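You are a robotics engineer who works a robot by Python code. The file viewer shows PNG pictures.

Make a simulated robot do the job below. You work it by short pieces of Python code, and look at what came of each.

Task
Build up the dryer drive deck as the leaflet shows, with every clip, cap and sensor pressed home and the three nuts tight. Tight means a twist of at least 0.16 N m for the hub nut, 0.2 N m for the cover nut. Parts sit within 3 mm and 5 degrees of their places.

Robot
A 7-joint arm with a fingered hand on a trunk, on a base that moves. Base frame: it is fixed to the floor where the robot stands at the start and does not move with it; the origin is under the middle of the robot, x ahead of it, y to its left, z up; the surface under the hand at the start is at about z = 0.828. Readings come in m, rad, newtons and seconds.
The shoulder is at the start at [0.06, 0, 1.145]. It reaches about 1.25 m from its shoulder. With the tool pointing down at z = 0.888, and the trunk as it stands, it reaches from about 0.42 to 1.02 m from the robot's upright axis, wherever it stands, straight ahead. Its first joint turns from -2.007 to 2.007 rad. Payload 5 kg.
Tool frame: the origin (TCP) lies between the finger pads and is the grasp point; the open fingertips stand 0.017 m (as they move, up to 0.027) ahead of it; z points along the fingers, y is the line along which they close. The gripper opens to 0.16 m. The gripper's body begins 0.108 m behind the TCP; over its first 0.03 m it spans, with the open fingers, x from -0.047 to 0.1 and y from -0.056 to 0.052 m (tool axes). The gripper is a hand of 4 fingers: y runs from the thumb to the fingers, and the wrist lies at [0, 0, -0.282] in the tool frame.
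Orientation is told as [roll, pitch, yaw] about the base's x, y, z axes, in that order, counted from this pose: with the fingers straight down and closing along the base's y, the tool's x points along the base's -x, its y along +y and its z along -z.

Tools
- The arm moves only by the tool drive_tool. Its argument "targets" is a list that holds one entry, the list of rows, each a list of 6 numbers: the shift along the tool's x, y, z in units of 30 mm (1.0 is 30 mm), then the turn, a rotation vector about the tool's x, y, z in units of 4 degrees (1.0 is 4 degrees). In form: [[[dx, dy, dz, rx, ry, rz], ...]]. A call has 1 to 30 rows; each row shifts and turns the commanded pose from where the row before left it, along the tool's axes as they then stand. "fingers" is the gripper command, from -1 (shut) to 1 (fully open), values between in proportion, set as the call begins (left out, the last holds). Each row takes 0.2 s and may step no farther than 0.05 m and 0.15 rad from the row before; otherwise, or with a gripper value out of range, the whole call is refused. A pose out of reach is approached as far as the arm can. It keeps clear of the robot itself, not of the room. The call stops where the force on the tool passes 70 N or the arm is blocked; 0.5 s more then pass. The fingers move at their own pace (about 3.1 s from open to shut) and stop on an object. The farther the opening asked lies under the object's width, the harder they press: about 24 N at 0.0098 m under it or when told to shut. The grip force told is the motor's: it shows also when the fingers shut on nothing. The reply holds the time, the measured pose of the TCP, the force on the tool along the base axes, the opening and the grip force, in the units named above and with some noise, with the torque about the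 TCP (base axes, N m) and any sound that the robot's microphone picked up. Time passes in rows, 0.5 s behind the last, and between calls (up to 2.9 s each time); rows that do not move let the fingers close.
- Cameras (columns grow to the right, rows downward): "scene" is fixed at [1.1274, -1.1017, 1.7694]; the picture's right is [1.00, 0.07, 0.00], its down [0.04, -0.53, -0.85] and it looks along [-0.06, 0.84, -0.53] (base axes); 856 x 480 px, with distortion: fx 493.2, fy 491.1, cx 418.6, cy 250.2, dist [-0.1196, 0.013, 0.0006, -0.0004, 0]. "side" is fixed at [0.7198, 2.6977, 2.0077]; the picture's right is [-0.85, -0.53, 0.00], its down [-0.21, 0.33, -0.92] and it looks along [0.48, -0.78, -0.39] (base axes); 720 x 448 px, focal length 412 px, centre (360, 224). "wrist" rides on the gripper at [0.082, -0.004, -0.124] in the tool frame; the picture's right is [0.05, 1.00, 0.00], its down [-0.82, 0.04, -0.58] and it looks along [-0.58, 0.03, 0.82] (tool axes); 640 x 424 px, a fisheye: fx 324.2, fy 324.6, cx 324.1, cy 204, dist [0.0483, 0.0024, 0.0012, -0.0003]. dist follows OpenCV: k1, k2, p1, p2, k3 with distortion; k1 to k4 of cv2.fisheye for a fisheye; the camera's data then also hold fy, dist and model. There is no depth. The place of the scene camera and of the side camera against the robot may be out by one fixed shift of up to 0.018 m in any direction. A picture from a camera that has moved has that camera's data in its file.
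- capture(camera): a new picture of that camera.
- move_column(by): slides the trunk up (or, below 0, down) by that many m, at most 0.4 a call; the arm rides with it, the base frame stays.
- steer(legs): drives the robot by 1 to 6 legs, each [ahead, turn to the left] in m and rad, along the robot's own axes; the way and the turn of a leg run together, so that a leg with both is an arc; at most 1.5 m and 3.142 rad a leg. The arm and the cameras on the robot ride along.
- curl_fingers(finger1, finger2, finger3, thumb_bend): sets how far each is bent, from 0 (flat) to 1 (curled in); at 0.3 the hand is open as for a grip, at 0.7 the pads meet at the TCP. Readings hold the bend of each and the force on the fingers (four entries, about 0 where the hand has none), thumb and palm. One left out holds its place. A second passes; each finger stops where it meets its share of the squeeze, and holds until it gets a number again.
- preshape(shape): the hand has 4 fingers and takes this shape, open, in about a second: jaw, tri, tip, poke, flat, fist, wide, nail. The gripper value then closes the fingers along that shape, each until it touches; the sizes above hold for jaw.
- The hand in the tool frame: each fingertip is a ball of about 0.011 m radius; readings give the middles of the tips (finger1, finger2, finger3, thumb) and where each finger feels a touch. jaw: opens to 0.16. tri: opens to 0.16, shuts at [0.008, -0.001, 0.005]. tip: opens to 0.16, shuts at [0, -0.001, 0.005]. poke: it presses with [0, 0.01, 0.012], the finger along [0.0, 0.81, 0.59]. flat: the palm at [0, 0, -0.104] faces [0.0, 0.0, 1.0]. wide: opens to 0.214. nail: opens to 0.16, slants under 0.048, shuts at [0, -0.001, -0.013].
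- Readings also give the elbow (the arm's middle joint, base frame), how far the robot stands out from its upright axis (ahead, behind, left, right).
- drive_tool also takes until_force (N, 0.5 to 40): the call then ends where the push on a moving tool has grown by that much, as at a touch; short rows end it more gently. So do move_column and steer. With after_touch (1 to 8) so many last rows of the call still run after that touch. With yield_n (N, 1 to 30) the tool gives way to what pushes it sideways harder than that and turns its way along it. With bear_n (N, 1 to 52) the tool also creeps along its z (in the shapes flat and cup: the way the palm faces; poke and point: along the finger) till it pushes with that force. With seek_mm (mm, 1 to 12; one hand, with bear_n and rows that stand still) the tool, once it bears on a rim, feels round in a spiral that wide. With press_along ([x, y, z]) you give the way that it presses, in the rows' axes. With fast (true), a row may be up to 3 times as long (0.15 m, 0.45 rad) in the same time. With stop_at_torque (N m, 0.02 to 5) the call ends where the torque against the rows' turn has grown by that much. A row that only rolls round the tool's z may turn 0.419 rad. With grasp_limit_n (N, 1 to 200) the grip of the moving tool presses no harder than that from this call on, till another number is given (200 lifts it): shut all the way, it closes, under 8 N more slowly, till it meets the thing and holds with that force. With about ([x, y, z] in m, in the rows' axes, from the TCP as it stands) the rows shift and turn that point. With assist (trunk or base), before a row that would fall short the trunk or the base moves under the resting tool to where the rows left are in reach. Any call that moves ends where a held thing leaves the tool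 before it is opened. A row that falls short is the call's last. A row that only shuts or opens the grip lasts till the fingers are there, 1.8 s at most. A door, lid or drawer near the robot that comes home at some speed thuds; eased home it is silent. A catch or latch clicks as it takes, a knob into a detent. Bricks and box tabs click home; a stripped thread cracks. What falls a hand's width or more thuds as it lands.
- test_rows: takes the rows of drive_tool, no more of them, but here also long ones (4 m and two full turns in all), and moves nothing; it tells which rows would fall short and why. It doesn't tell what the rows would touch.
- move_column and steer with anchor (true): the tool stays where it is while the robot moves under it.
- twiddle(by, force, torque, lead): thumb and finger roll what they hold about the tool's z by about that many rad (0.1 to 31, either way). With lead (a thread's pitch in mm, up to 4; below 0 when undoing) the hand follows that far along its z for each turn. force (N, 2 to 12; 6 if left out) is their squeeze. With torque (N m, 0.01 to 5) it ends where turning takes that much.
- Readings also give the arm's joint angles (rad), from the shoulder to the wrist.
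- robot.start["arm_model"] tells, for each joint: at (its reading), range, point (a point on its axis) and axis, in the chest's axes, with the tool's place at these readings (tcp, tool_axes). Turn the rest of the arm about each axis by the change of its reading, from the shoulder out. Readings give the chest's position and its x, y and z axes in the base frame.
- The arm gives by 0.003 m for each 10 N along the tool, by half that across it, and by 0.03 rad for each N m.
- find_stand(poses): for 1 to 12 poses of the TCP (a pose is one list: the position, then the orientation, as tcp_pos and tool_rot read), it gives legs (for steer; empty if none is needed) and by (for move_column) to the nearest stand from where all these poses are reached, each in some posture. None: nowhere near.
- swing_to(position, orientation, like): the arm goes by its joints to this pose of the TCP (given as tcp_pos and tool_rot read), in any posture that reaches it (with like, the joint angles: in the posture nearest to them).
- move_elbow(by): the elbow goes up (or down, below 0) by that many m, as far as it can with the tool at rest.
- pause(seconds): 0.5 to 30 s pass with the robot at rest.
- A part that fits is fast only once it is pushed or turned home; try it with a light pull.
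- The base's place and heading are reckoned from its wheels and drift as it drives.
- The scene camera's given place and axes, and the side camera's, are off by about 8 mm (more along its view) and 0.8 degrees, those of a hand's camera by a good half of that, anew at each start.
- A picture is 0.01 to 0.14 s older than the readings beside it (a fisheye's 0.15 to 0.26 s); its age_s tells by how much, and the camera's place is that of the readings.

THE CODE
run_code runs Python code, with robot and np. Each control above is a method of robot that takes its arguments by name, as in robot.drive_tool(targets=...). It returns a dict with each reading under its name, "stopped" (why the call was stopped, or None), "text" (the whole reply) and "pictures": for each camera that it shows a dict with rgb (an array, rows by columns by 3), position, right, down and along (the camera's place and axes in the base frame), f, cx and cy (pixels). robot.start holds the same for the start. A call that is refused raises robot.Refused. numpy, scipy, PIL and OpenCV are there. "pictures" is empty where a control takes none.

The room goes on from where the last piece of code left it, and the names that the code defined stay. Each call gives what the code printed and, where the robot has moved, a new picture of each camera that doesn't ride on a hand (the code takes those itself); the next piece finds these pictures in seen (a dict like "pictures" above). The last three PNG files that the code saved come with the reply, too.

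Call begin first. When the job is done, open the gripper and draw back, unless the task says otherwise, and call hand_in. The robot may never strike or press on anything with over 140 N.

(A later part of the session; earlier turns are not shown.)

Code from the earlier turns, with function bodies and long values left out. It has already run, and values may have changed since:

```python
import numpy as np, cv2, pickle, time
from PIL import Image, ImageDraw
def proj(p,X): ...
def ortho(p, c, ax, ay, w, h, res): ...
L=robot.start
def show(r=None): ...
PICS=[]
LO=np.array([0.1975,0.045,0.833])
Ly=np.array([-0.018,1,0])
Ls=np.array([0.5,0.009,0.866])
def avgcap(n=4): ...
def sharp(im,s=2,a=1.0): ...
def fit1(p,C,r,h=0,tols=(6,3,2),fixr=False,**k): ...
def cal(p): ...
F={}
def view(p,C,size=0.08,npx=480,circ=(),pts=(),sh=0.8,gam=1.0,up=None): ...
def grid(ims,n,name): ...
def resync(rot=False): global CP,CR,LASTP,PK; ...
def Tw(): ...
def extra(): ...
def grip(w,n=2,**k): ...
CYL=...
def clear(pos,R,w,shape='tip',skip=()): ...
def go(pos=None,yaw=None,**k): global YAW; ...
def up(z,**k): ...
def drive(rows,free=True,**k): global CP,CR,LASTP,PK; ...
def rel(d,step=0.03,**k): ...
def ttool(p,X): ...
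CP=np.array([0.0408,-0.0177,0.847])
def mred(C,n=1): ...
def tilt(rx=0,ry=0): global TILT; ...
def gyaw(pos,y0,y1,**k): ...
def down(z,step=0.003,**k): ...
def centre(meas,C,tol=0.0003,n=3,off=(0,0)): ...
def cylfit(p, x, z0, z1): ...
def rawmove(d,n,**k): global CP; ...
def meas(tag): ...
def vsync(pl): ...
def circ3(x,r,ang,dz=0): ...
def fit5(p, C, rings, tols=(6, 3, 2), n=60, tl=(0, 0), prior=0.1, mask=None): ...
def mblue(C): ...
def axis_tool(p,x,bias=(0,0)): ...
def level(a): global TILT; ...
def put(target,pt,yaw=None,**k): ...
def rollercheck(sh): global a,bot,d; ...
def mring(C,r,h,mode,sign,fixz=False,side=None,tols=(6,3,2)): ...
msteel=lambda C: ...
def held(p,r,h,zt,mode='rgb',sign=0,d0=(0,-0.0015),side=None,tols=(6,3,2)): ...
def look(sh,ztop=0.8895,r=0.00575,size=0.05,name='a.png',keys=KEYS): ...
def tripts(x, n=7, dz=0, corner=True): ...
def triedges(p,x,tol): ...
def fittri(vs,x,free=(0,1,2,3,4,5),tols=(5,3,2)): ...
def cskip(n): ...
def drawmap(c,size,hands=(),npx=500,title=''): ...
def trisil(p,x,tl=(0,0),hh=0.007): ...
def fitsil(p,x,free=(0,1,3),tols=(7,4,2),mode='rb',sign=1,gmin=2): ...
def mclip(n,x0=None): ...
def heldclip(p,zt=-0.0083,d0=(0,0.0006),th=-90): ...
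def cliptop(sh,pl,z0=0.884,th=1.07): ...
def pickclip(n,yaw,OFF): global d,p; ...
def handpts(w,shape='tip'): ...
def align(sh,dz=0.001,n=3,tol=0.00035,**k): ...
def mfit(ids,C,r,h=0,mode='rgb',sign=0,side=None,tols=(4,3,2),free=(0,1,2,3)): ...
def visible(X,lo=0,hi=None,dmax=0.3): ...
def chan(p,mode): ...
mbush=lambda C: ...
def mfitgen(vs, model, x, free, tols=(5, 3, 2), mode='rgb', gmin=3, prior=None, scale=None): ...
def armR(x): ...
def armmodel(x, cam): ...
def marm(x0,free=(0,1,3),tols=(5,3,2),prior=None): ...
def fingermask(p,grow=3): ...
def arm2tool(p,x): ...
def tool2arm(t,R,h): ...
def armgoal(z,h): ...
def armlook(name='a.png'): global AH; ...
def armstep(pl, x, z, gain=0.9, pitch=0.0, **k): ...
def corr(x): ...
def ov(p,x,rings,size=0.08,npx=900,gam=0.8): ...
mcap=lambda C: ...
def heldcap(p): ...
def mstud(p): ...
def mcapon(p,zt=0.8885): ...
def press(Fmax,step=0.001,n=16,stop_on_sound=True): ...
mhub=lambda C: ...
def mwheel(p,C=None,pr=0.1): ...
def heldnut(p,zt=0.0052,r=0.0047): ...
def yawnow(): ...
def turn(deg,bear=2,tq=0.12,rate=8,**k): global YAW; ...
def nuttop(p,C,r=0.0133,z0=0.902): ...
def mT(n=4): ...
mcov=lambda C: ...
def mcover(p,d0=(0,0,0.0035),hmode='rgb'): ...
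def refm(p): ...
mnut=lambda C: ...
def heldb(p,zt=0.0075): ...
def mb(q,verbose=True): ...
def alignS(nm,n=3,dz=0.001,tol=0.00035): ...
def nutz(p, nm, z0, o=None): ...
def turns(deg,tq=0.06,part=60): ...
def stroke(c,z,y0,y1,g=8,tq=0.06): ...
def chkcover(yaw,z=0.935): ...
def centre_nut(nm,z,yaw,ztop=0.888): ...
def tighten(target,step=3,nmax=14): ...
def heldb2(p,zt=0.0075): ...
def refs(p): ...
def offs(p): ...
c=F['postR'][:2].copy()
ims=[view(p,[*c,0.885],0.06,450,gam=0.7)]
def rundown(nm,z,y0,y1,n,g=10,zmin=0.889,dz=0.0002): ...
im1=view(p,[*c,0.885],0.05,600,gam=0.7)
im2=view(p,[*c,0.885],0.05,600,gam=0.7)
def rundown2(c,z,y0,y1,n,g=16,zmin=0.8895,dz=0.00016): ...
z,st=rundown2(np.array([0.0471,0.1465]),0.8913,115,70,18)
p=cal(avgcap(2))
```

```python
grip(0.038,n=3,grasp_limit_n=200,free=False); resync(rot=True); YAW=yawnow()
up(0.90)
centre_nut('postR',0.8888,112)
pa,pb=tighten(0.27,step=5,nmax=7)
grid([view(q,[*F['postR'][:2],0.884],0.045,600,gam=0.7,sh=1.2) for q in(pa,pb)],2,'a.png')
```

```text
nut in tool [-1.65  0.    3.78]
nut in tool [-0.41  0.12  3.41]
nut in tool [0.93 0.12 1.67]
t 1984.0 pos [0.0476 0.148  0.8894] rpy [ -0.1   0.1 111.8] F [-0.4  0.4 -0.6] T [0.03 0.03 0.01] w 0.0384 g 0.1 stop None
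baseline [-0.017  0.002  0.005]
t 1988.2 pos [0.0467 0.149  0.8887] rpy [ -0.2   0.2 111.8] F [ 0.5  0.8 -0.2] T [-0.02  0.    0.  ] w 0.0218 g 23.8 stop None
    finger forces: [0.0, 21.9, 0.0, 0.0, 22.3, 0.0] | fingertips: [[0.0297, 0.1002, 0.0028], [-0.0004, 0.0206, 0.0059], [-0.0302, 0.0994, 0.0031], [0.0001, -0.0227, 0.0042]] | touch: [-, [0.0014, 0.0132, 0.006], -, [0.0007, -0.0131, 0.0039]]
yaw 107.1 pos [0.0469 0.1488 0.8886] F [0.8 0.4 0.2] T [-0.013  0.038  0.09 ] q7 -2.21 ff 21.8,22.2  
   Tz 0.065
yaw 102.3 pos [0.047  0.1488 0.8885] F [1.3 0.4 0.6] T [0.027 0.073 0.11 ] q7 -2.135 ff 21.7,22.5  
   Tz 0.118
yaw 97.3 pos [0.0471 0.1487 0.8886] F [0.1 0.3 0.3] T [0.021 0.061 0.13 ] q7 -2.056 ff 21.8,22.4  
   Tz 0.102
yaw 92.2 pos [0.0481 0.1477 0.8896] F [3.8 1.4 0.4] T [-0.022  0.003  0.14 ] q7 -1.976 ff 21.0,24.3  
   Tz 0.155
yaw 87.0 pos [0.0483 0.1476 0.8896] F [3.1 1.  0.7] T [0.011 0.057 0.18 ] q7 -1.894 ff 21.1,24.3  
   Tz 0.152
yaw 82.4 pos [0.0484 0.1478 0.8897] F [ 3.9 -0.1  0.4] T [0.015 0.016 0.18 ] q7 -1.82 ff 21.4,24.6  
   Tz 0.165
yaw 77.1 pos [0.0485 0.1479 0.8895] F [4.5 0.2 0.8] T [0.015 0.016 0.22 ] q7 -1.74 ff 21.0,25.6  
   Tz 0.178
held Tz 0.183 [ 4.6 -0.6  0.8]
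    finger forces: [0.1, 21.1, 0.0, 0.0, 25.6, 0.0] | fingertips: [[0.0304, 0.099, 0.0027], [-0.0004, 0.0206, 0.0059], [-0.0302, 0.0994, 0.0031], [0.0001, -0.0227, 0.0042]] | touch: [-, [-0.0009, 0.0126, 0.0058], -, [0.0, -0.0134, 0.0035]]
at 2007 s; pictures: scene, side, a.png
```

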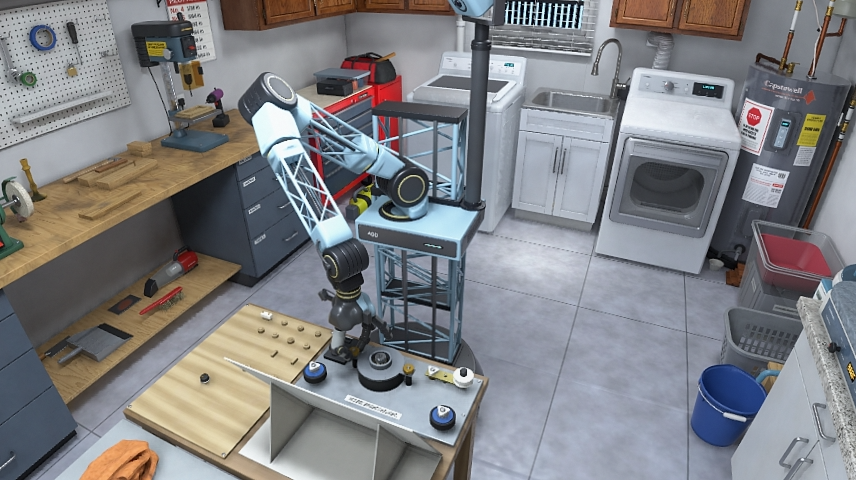

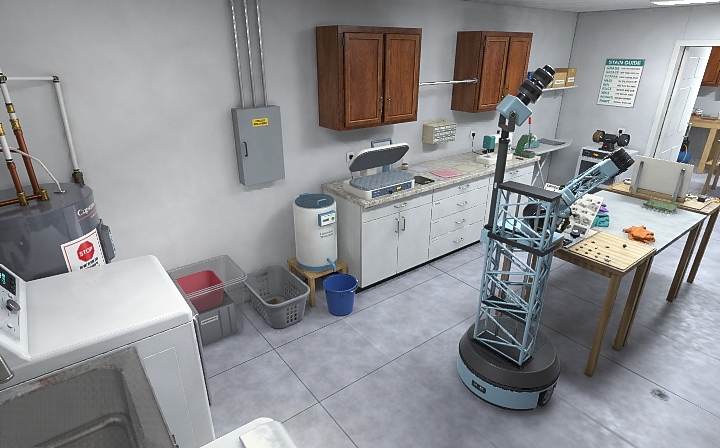

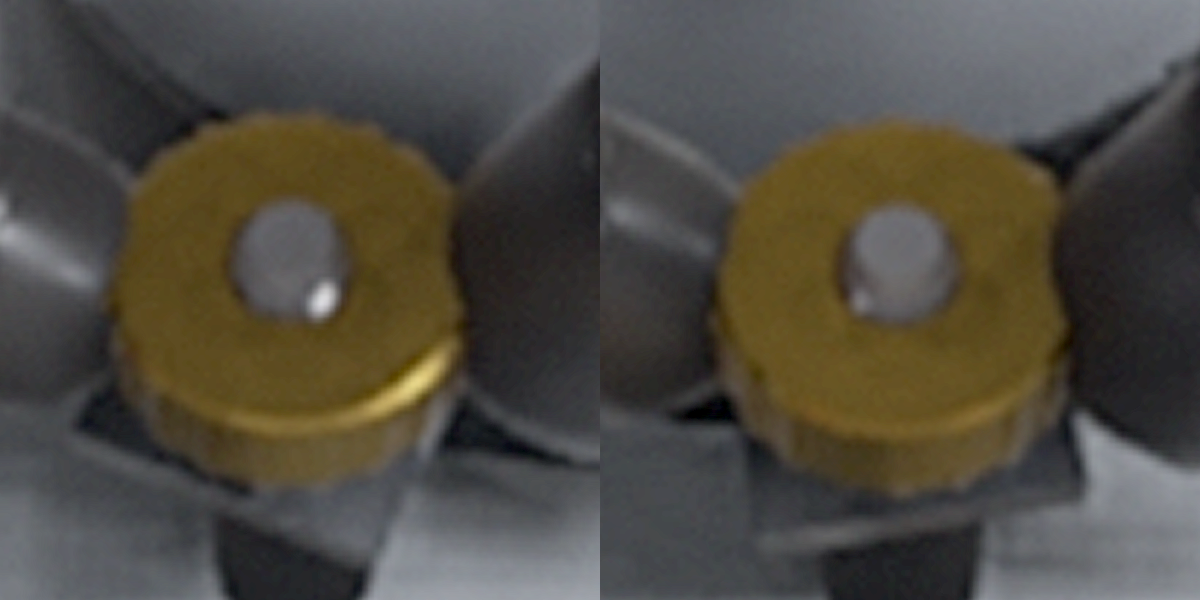

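```python
grip(0.038,n=3,grasp_limit_n=200,free=False); resync(rot=True); YAW=yawnow()
up(0.90)
centre_nut('postR',0.8888,112)
pa,pb=tighten(0.275,step=5,nmax=8)
grid([view(q,[*F['postR'][:2],0.884],0.045,600,gam=0.7,sh=1.2) for q in(pa,pb)],2,'a.png')
```

```text
nut in tool [-0.19 -1.37  3.9 ]
nut in tool [-0.14 -1.32  2.76]
nut in tool [-0.18  0.28  2.14]
t 2016.7 pos [0.0478 0.1469 0.8881] rpy [ -0.3  -0.2 111.7] F [-0.   0.7 -0.4] T [0.01 0.03 0.02] w 0.0395 g 0.2 stop None
baseline [ 0.004 -0.004  0.002]
t 2020.8 pos [0.0482 0.1481 0.8884] rpy [ -0.2  -0.2 111.7] F [1.4 0.3 0.1] T [ 0.02  0.01 -0.06] w 0.0226 g 24.7 stop None
    finger forces: [0.0, 20.6, 0.0, 0.0, 21.5, 0.0] | fingertips: [[0.0301, 0.1024, 0.0019], [-0.0006, 0.021, 0.0066], [-0.0292, 0.1041, 0.0011], [-0.0005, -0.0219, 0.0024]] | touch: [-, [0.0002, 0.0135, 0.0063], -, [0.0004, -0.0114, 0.0031]]
yaw 107.2 pos [0.0483 0.1481 0.8885] F [ 0.6  0.5 -0.1] T [-0.004  0.041  0.13 ] q7 -2.222 ff 21.3,21.5  
   Tz 0.148
yaw 102.0 pos [0.0483 0.1481 0.8885] F [ 0.4 -0.1 -0.3] T [-0.029  0.022  0.18 ] q7 -2.14 ff 21.0,23.1  
   Tz 0.171
yaw 97.1 pos [0.0483 0.1485 0.8883] F [ 1.5 -1.5 -0.3] T [-0.051  0.024  0.22 ] q7 -2.058 ff 21.7,23.1  
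   Tz 0.201
yaw 92.0 pos [0.0484 0.1483 0.8883] F [ 0.5 -0.2  0.4] T [-0.022  0.003  0.23 ] q7 -1.983 ff 22.1,22.9  
   Tz 0.218
yaw 87.3 pos [0.0483 0.1483 0.8887] F [ 2.3  0.1 -0.4] T [0.012 0.026 0.23 ] q7 -1.902 ff 21.0,23.7  
   Tz 0.221
yaw 82.2 pos [0.0481 0.1478 0.8887] F [-0.4  1.1  0.3] T [0.032 0.001 0.23 ] q7 -1.817 ff 21.8,22.8  
   Tz 0.221
yaw 77.1 pos [0.0473 0.1497 0.8897] F [2.1 6.3 0.1] T [0.012 0.026 0.12 ] q7 -1.737 ff 20.7,22.2  
   Tz 0.098
yaw 72.7 pos [0.0491 0.1507 0.8894] F [ 4.   7.7 -0. ] T [-0.021  0.268  0.29 ] q7 -1.682 ff 33.8,21.5  stopped in row 3: the torque grew by the amount asked; the commanded pose is now the measured one
   Tz 0.264
held Tz 0.276 [2.3 3.8 0.5]
    finger forces: [0.0, 33.4, 0.0, 0.1, 21.2, 0.0] | fingertips: [[0.0303, 0.0941, 0.005], [0.0001, 0.0182, 0.0054], [-0.03, 0.0942, 0.0036], [-0.0003, -0.0209, 0.0046]] | touch: [-, [-0.0019, 0.0168, 0.0132], -, [0.0033, -0.0113, 0.0035]]
at 2043 s; pictures: scene, side, a.png
```

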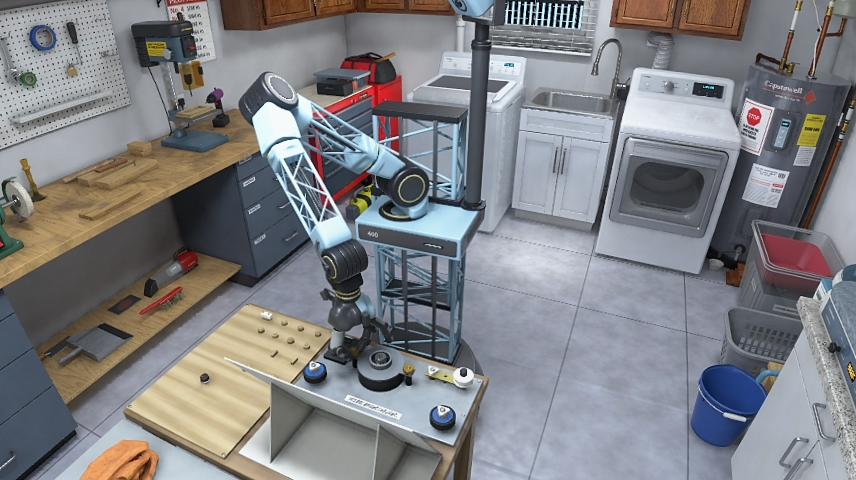

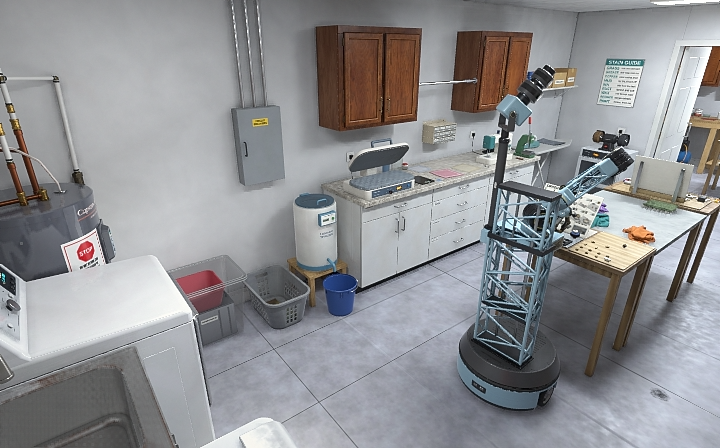

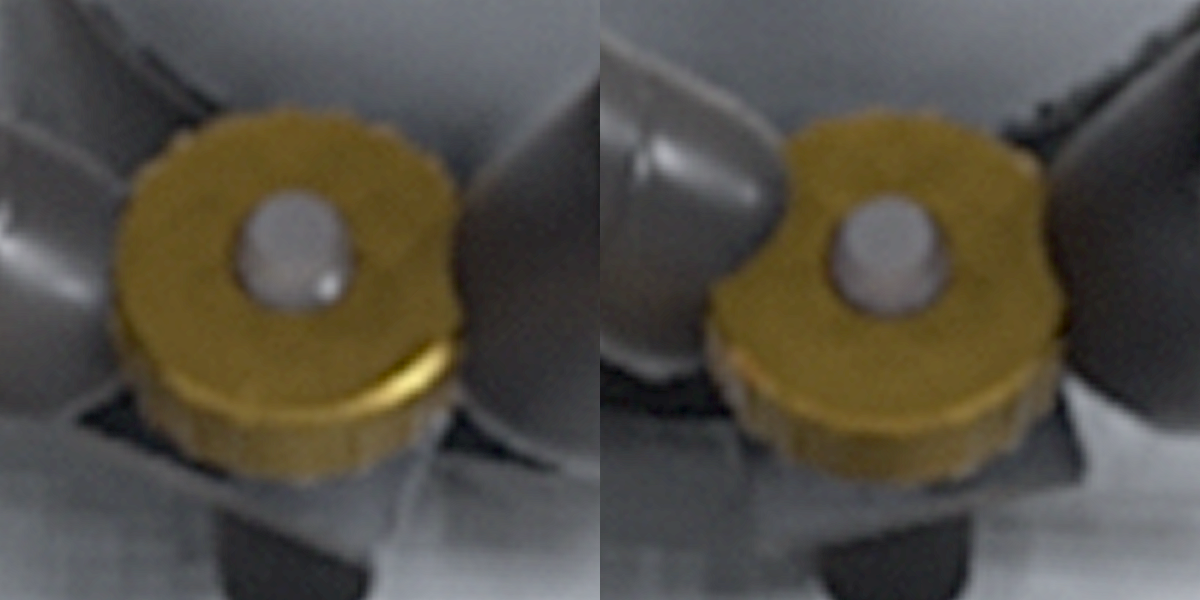

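```python
grip(0.040,n=4,grasp_limit_n=200,free=False); resync(rot=True); YAW=yawnow(); show()
up(0.90)
def nutoff(nm,ztop=0.8875):
    p=cal(avgcap(2));e=fit1(p,np.r_[F[nm][:2],ztop],0.0137,0,mode='sat',sign=-1,side='far',tols=(5,3,2),fixr=True)
    d=ttool(p,np.r_[e['x'][:2],ztop]);print('nut in tool',(d*1000).round(2),len(e['res']));return p,d
# where the left nut stood in the hand while it took 0.29 N m
for q in PICS[-60:]:
    if np.linalg.norm(q['tcp'][:2]-F['postL'][:2])<0.005 and q['tcp'][2]<0.889:
        q=cal(q);e=fit1(q,np.r_[F['postL'][:2],0.8875],0.0137,0,mode='sat',sign=-1,side='far',tols=(5,3,2),fixr=True);print('L',q['id'],q['tcp'][2],(ttool(q,np.r_[e['x'][:2],0.8875])*1000).round(2))
for q in PICS[-12:]:
    if q['tcp'][2]<0.8898:
        q=cal(q);e=fit1(q,np.r_[F['postR'][:2],0.8875],0.0137,0,mode='sat',sign=-1,side='far',tols=(5,3,2),fixr=True);print('R',q['id'],q['tcp'][2],(ttool(q,np.r_[e['x'][:2],0.8875])*1000).round(2))
go([*F['postR'][:2],0.895],yaw=108); grip(0.037,n=2); down(0.8875,step=0.002,until_force=3)
for k in range(5):
    p,d=nutoff('postR'); w=p['Rt']@[d[0],d[1]+0.0003,0];w[2]=0
    if np.linalg.norm(w)<0.0004: break
    rel(w*0.8)
show()
```

```text
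t 2045.5 pos [0.0495 0.1508 0.8891] rpy [ 1.   0.1 73.1] F [-0.6 -0.2  0. ] T [ 0.04 -0.02 -0.02] w 0.0402 g 0.1 stop None
L 376 0.8873 [-0.1   0.24  0.17]
L 377 0.8875 [ 0.09 -0.55  0.61]
R 414 0.8894 [0.55 0.15 2.17]
R 415 0.8887 [ 1.3  -0.17  1.38]
R 416 0.8896 [ 1.   -0.47  1.39]
R 420 0.8884 [-0.42  1.02  0.87]
R 421 0.8893 [3.46 1.45 2.02]
nut in tool [-0.87  0.09  0.23] 27
nut in tool [ 0.12 -1.04 -0.02] 27
nut in tool [-0.51 -0.18 -0.06] 27
nut in tool [-0.52 -0.28 -0.05] 27
nut in tool [ 0.39 -0.37 -0.12] 27
t 2054.3 pos [0.0462 0.1473 0.8877] rpy [ -0.5  -0.1 107.7] F [-0.1  0.4 -0.2] T [ 0.01 -0.02 -0.01] w 0.0364 g 0.0 stop None
at 2054 s; pictures: scene, side
```

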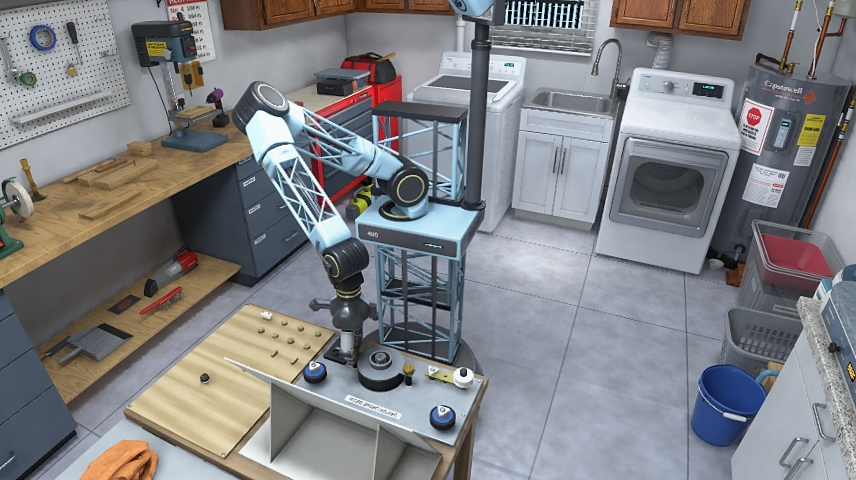

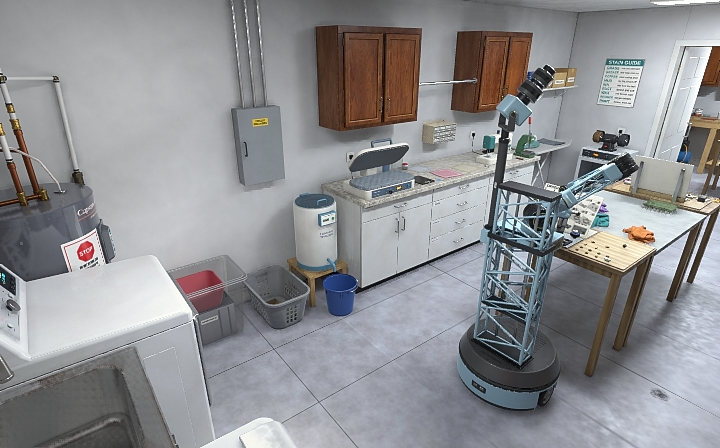

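```python
def tighten2(target,step=3,nmax=10):
    T0,F0=mT(4)
    drive([[0]*6]*6,fingers=-1,grasp_limit_n=200,free=False); show(); extra()
    best=0
    for i in range(nmax):
        r=turn(step,bear=0,tq=0.3); T,Ff=mT(5); t=T[2]; print('   Tz',round(t,3),Ff.round(1),L['text'].split('touch:')[1].split('\n')[0])
        if r['stopped'] or t>target or 'heard' in L['text'] or np.linalg.norm(Ff)>5.5 or t<best-0.05: break
        best=max(best,t)
    T,Ff=mT(6); print('held Tz',round(T[2],3),Ff.round(1)); extra()
tighten2(0.275,step=3,nmax=9)
p,d=nutoff('postR')
Image.fromarray(view(p,[*F['postR'][:2],0.884],0.05,700,gam=0.7,sh=1.2)).save('a.png')
```

```text
t 2058.5 pos [0.0466 0.148  0.8861] rpy [ -0.4  -0.1 107.7] F [-0.4  3.  -0.4] T [-0.02  0.05  0.03] w 0.0229 g 24.0 stop None
    finger forces: [0.0, 20.8, 0.1, 0.0, 21.3, 0.0] | fingertips: [[0.0299, 0.1026, 0.002], [0.0002, 0.0204, 0.0064], [-0.0298, 0.0999, 0.0026], [0.0002, -0.0236, 0.0032]] | touch: [-, [0.0026, 0.0129, 0.0056], -, [0.002, -0.0149, 0.0032]]
yaw 104.8 pos [0.0467 0.1479 0.8862] F [ 0.2  3.2 -0.5] T [-0.001  0.032  0.07 ] q7 -2.176 ff 19.7,22.7  
   Tz 0.068 [ 1.3  3.5 -0. ]  [-, [0.0018, 0.0128, 0.0062], -, [0.001, -0.0146, 0.0024]]
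yaw 102.0 pos [0.047  0.148  0.8863] F [-1.1  3.3 -0.3] T [-0.008  0.082  0.06 ] q7 -2.126 ff 20.5,21.3  
   Tz 0.086 [-0.8  3.4  0.1]  [-, [0.0005, 0.0126, 0.0059], -, [0.0011, -0.0136, 0.003]]
yaw 98.6 pos [0.0477 0.1474 0.8867] F [-1.   2.2 -0.1] T [-0.026  0.044  0.05 ] q7 -2.072 ff 21.4,21.2  
   Tz 0.062 [-0.   0.6 -0. ]  [-, [0.0008, 0.0128, 0.0061], -, [-0.0008, -0.0128, 0.0025]]
yaw 95.8 pos [0.0475 0.1472 0.887 ] F [ 2.8  1.2 -0.3] T [-0.042  0.028  0.07 ] q7 -2.03 ff 19.9,22.4  
   Tz 0.08 [2.7 1.  0. ]  [-, [0.0009, 0.0132, 0.0052], -, [-0.0003, -0.0143, 0.0029]]
yaw 92.9 pos [0.0474 0.1471 0.8871] F [2.5 1.1 0. ] T [-0.032 -0.001  0.11 ] q7 -1.981 ff 20.1,22.8  
   Tz 0.132 [ 2.9  1.4 -0. ]  [-, [0.0005, 0.0128, 0.0058], -, [0.0001, -0.0139, 0.0032]]
yaw 89.8 pos [0.0475 0.1474 0.8869] F [1.8 0.7 0.3] T [0.024 0.051 0.15 ] q7 -1.93 ff 21.4,22.0  
   Tz 0.178 [0.8 0.6 0.2]  [-, [0.0007, 0.0132, 0.0059], -, [0.0008, -0.0128, 0.0029]]
yaw 87.1 pos [0.0468 0.1474 0.8869] F [2.4 1.2 0.2] T [-0.01   0.028  0.21 ] q7 -1.892 ff 21.0,23.7  
   Tz 0.222 [ 2.5  0.7 -0. ]  [-, [0.0004, 0.0128, 0.0059], -, [0.0014, -0.0136, 0.0028]]
yaw 84.2 pos [0.0467 0.1472 0.8868] F [ 2.9  1.1 -0.2] T [-0.007  0.05   0.28 ] q7 -1.845 ff 21.9,24.7  
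   Tz 0.284 [ 3.   1.1 -0. ]  [-, [-0.0004, 0.013, 0.0062], -, [0.0009, -0.0144, 0.0031]]
held Tz 0.255 [ 2.7  1.1 -0.1]
    finger forces: [0.0, 21.8, 0.0, 0.1, 24.6, 0.1] | fingertips: [[0.0301, 0.0947, 0.0041], [-0.0008, 0.0197, 0.0064], [-0.0301, 0.0988, 0.0029], [0.0002, -0.0236, 0.0032]] | touch: [-, [-0.0006, 0.013, 0.006], -, [0.0011, -0.0142, 0.0034]]
nut in tool [ 0.17 -0.35 -0.12] 24
at 2088 s; pictures: scene, side, a.png
```

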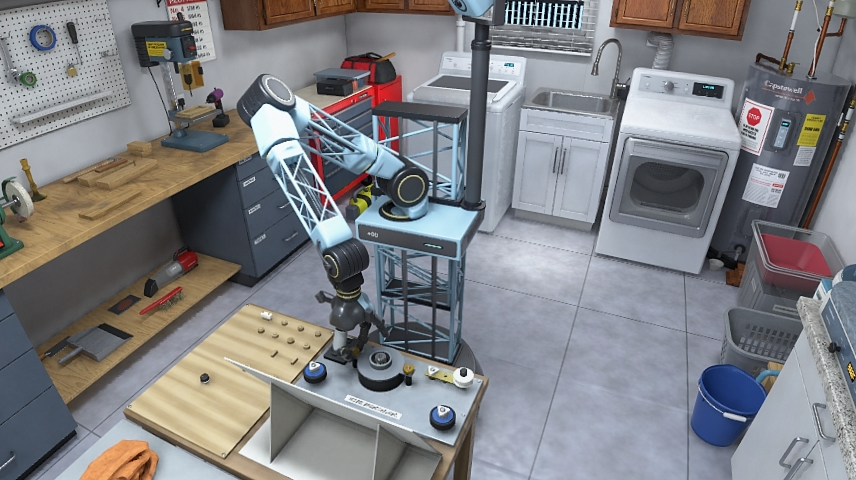

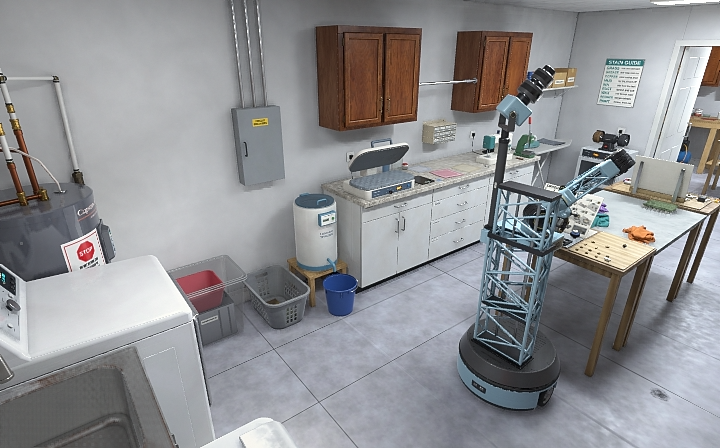

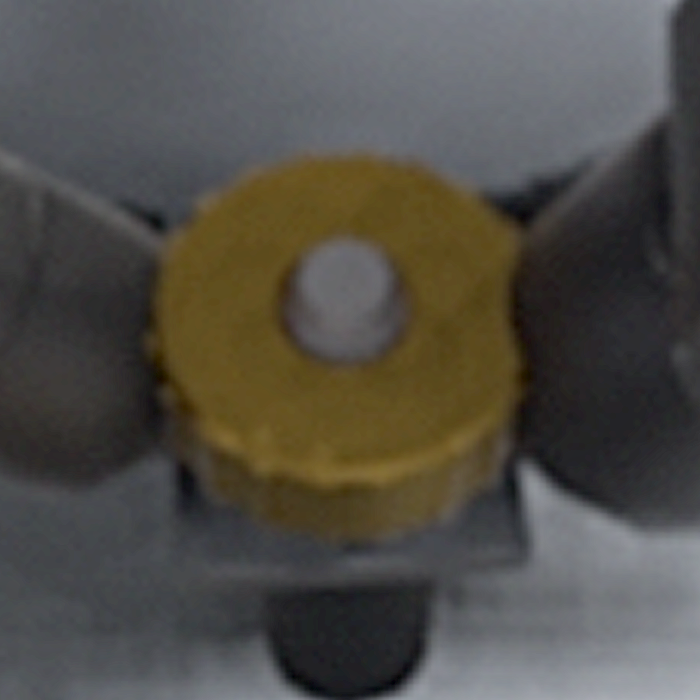

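```python
pa=p
for i in range(3):
    r=turn(2,bear=0,tq=0.3); T,Ff=mT(7); print('   Tz',round(T[2],3),Ff.round(1),L['text'].split('touch:')[1].split('\n')[0])
    if T[2]>0.31 or T[2]<0.22 or np.linalg.norm(Ff)>5.5: break
p,d=nutoff('postR')
grid([view(q,[*F['postR'][:2],0.884],0.04,700,gam=0.7,sh=1.4) for q in(pa,p)],2,'a.png')
```

```text
yaw 82.2 pos [0.0467 0.147  0.8868] F [2.6 1.1 0.2] T [-0.036  0.072  0.31 ] q7 -1.808 ff 22.5,25.3  
   Tz 0.29 [2.7 0.8 0.3]  [-, [-0.001, 0.0129, 0.0061], -, [0.0005, -0.0136, 0.0027]]
yaw 80.1 pos [0.0468 0.1472 0.8867] F [ 1.8 -1.6  1. ] T [0.012 0.026 0.26 ] q7 -1.777 ff 22.4,24.6  
   Tz 0.261 [ 2.  -2.   0.6]  [-, [-0.0011, 0.0133, 0.0055], -, [0.0011, -0.0131, 0.003]]
yaw 78.1 pos [0.0469 0.1471 0.8867] F [ 0.5 -1.2  0.1] T [-0.032  0.031  0.25 ] q7 -1.745 ff 22.6,23.7  
   Tz 0.261 [ 0.6 -0.7  0.6]  [-, [-0.0009, 0.0129, 0.0062], -, [0.0011, -0.0141, 0.0029]]
nut in tool [-0.19 -0.5   0.05] 24
at 2101 s; pictures: scene, side, a.png
```

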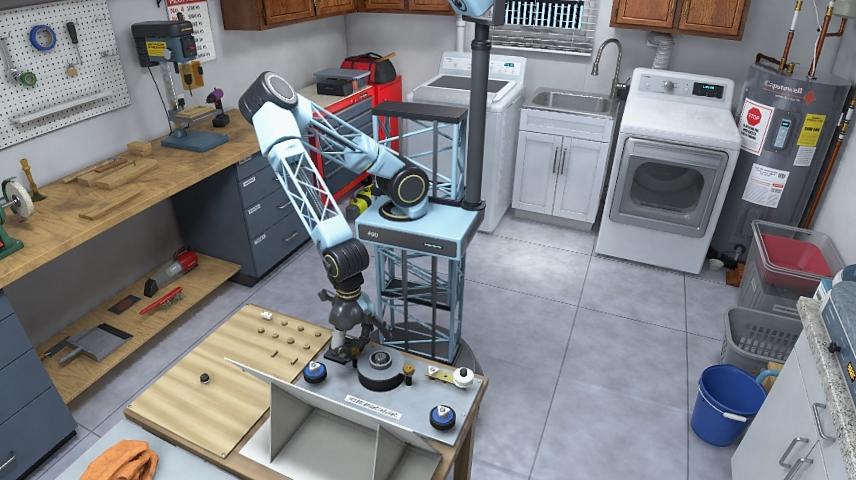

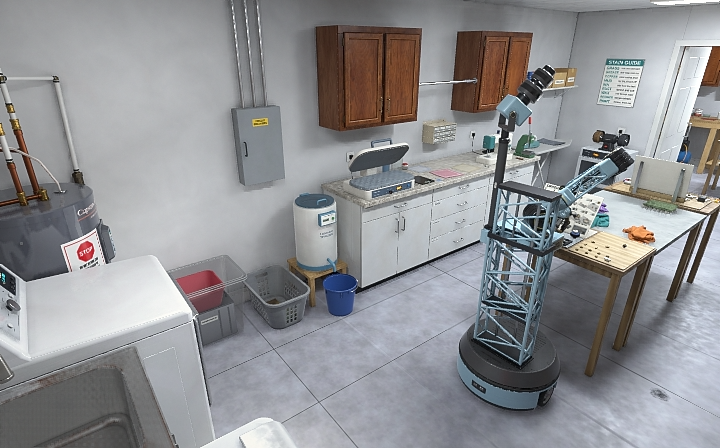

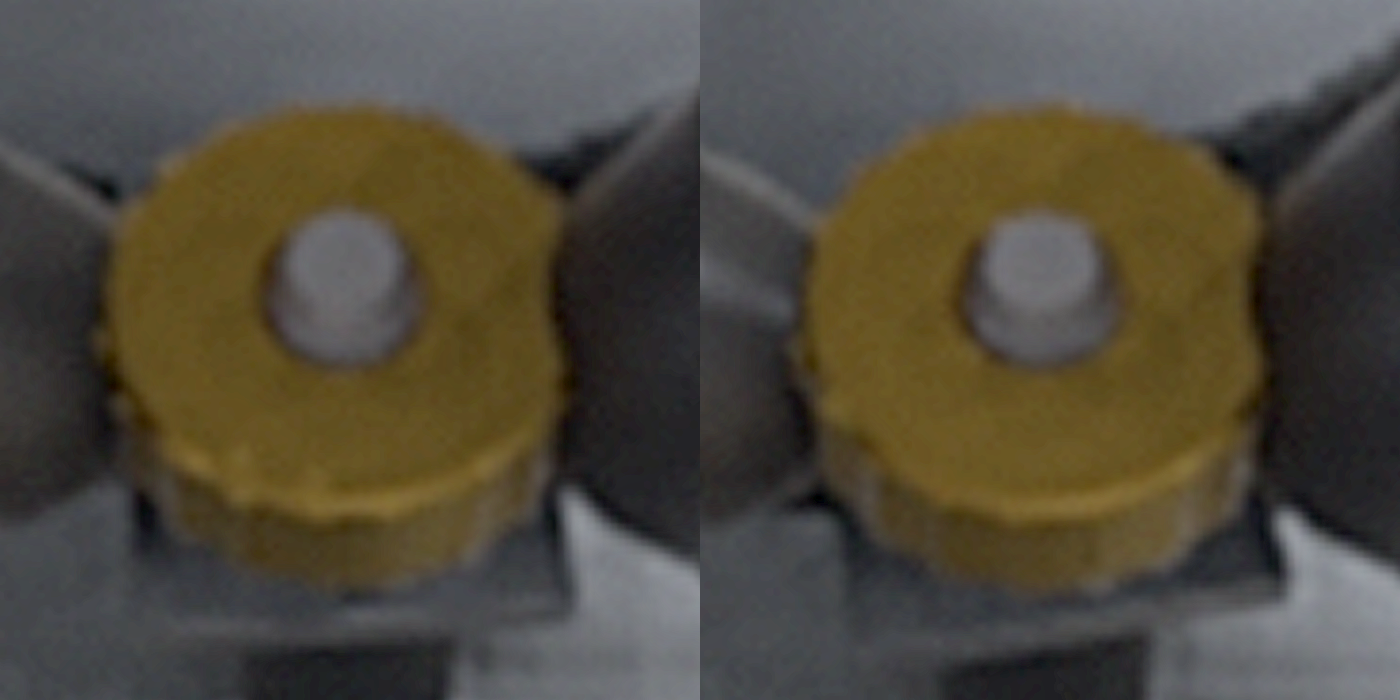

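```python
grip(0.040,n=4,grasp_limit_n=200,free=False); resync(rot=True); YAW=yawnow(); show()
CYL['nutR']=(*F['postR'][:2],0.014,0.889)
up(0.93); grip(0.06,n=2)
go([0.02,0.10,0.93],yaw=100); go([0.015,0.105,0.905]); show()
p=cal(avgcap(4)); s1=p['id']; im1=sharp(ortho(p,[0.011,0.079,0.8465],[0,-1,0],[-1,0,0],0.07,0.11,0.00015),3,1.0); im1=(255*(im1/255.)**0.6).astype(np.uint8)
up(0.93); go([0.04,0.07,0.93],yaw=0); 
p=cal(avgcap(4)); s2=p['id']; im2=sharp(ortho(p,[0.011,0.079,0.8465],[0,-1,0],[-1,0,0],0.07,0.11,0.00015),3,1.0); im2=(255*(im2/255.)**0.6).astype(np.uint8)
grid([im1,im2],2,'a.png')
# best stored views of the leaflet's top view and step 15
def best(a_,s_,n=3):
    X=LO+Ly*a_+Ls*s_;out=[]
    for q in PICS:
        v=X-q['position'];D=np.linalg.norm(v);uv=proj(q,X[None])[0];ca=abs(v@np.cross(Ly,Ls))/D
        if 50<uv[0]<590 and 35<uv[1]<390 and v@q['along']>0:
            u=uv.astype(int);g=q['rgb'][max(u[1]-25,0):u[1]+25,max(u[0]-25,0):u[0]+25].mean(2)
            if (g<45).mean()<0.08: out.append((D/ca**0.5,q['id']))
    return [i for _,i in sorted(out)[:n]]
ims=[]
for a_,s_ in((0.022,0.04),(0.24,0.035),(0.115,0.035)):
    for i in best(a_,s_,2):
        q=PICS[i];q=cal(q) if 'CP' in q else q
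        ims.append(sharp(ortho(q,LO+Ly*a_+Ls*s_,-Ly,-Ls,0.07,0.07,0.00014),3,1.0))
grid(ims,3,'b.png')
```

```text
t 2103.4 pos [0.0463 0.1469 0.8867] rpy [-0.6 -0.1 77.7] F [-0.6 -0.   1.2] T [ 0.02 -0.02  0.01] w 0.0413 g 0.0 stop None
t 2107.2 pos [0.016  0.1051 0.9059] rpy [  0.3  -0.1 100. ] F [-0.8  0.6 -0.2] T [0.01 0.01 0.01] w 0.0598 g 0.1 stop None
at 2112 s; pictures: scene, side, a.png, b.png
```

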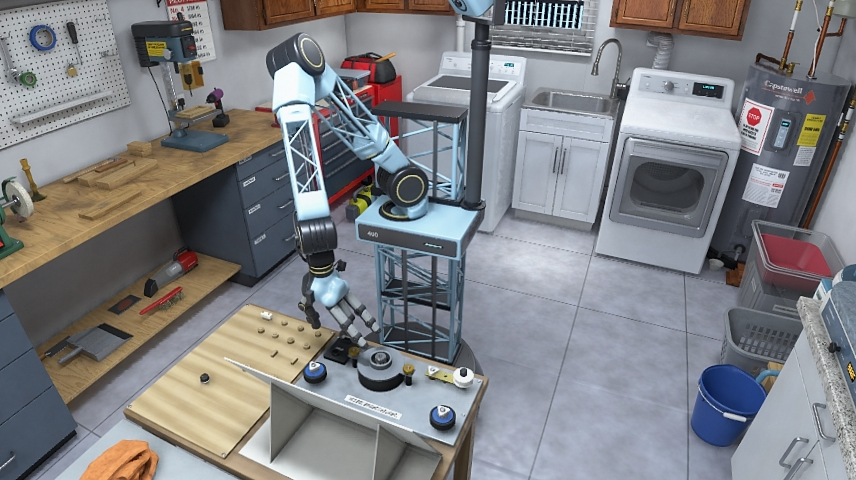

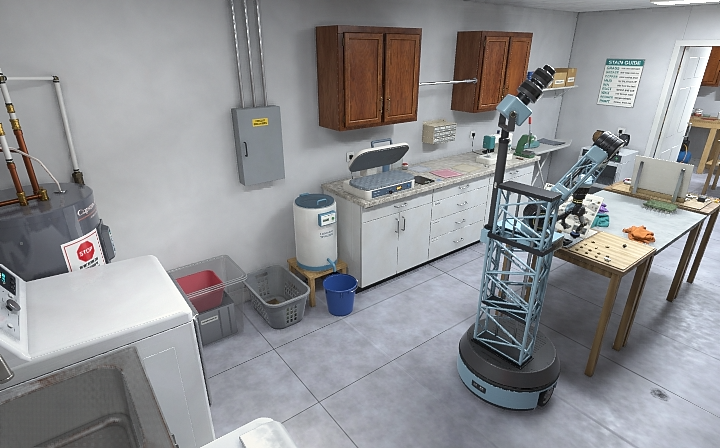

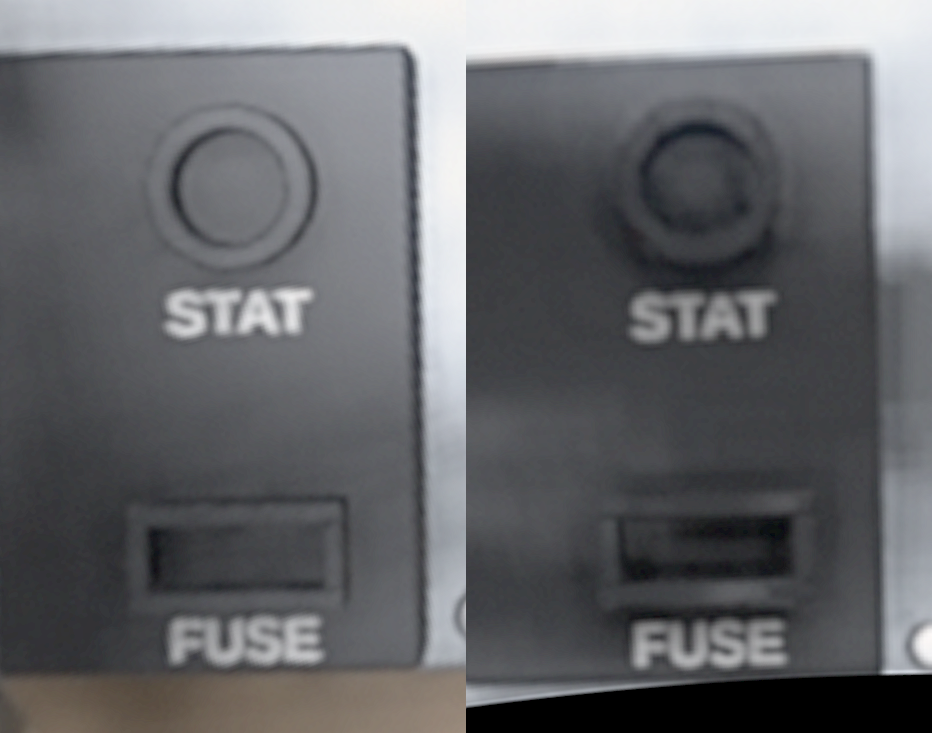

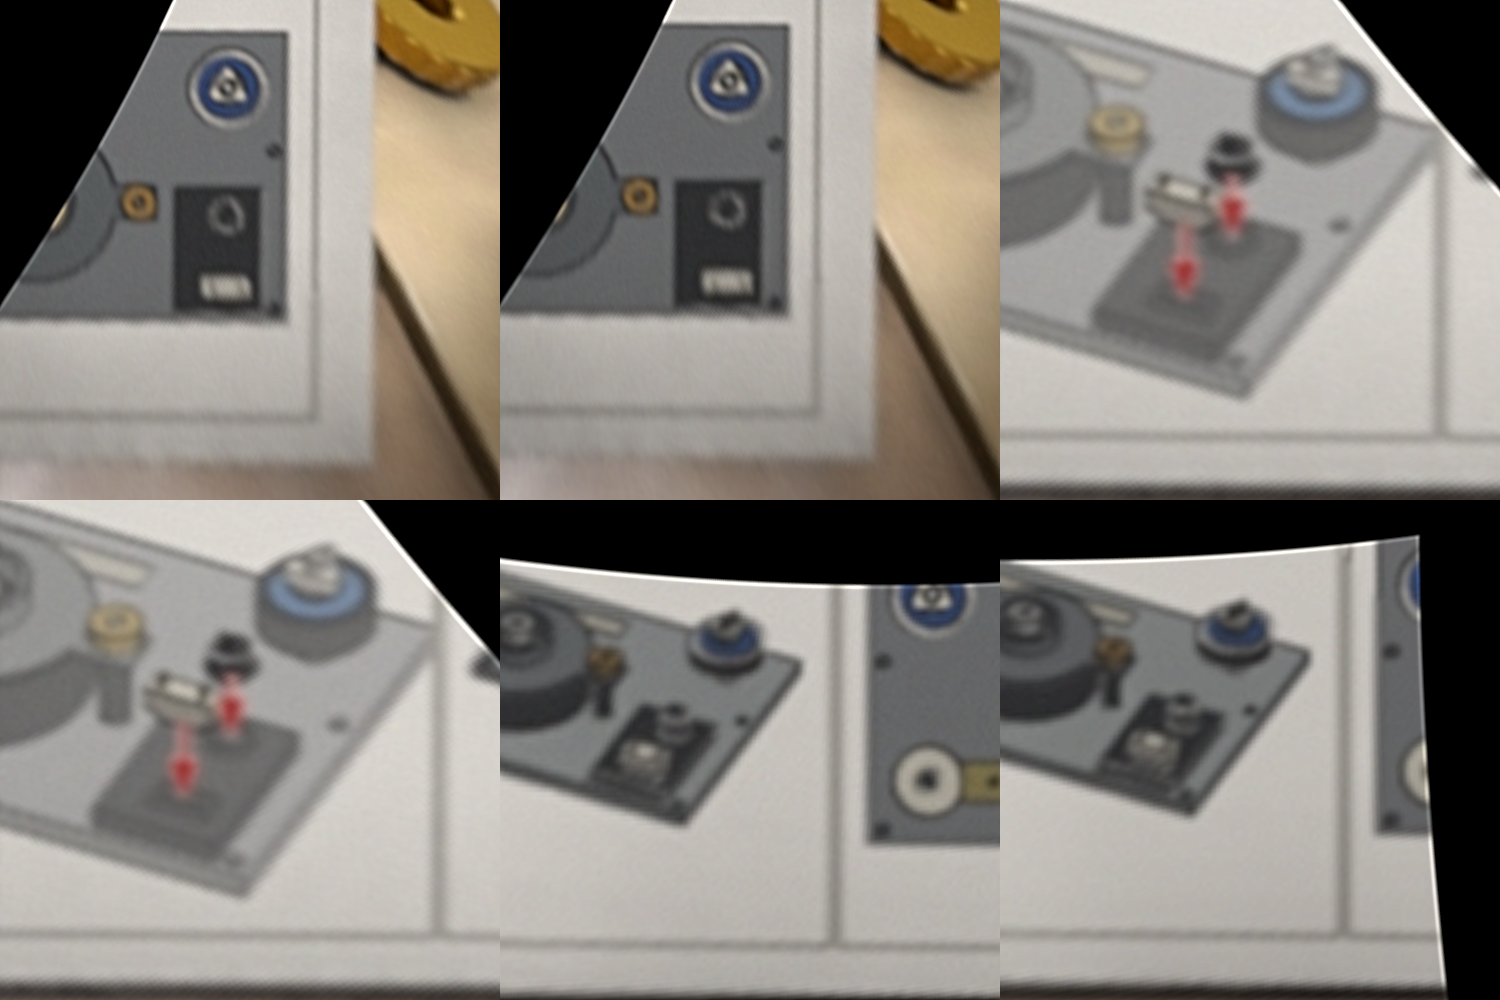

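```python
ims=[]
for a_,s_ in((0.236,0.074),(0.24,0.043)):
    ids=best(a_,s_,4);print(ids)
    for i in ids:
        q=PICS[i];q=cal(q) if 'CP' in q else q
        im=sharp(ortho(q,LO+Ly*a_+Ls*s_,-Ly,-Ls,0.036,0.03,0.00009),4,1.2);ims.append((255*(im/255.)**0.7).astype(np.uint8))
grid(ims,4,'b.png')
up(0.945); go([0.10,-0.05,0.945],yaw=0)
go([0.2677,-0.1821,0.92],yaw=0); go([0.2677-0.02,-0.1821,0.868]); 
p=cal(avgcap(4)); t1=p['id']; im1=view(p,[0.2677,-0.1821,0.838],0.05,600,gam=0.6)
up(0.89); go([0.2677,-0.1821,0.89],yaw=-80); go([0.2677,-0.1821+0.01,0.872])
p=cal(avgcap(4)); t2=p['id']; im2=view(p,[0.2677,-0.1821,0.838],0.05,600,gam=0.6)
grid([im1,im2],2,'a.png')
```

```text
[4, 69, 71, 5]
[193, 194, 334, 330]
at 2121 s; pictures: scene, side, b.png, a.png
```

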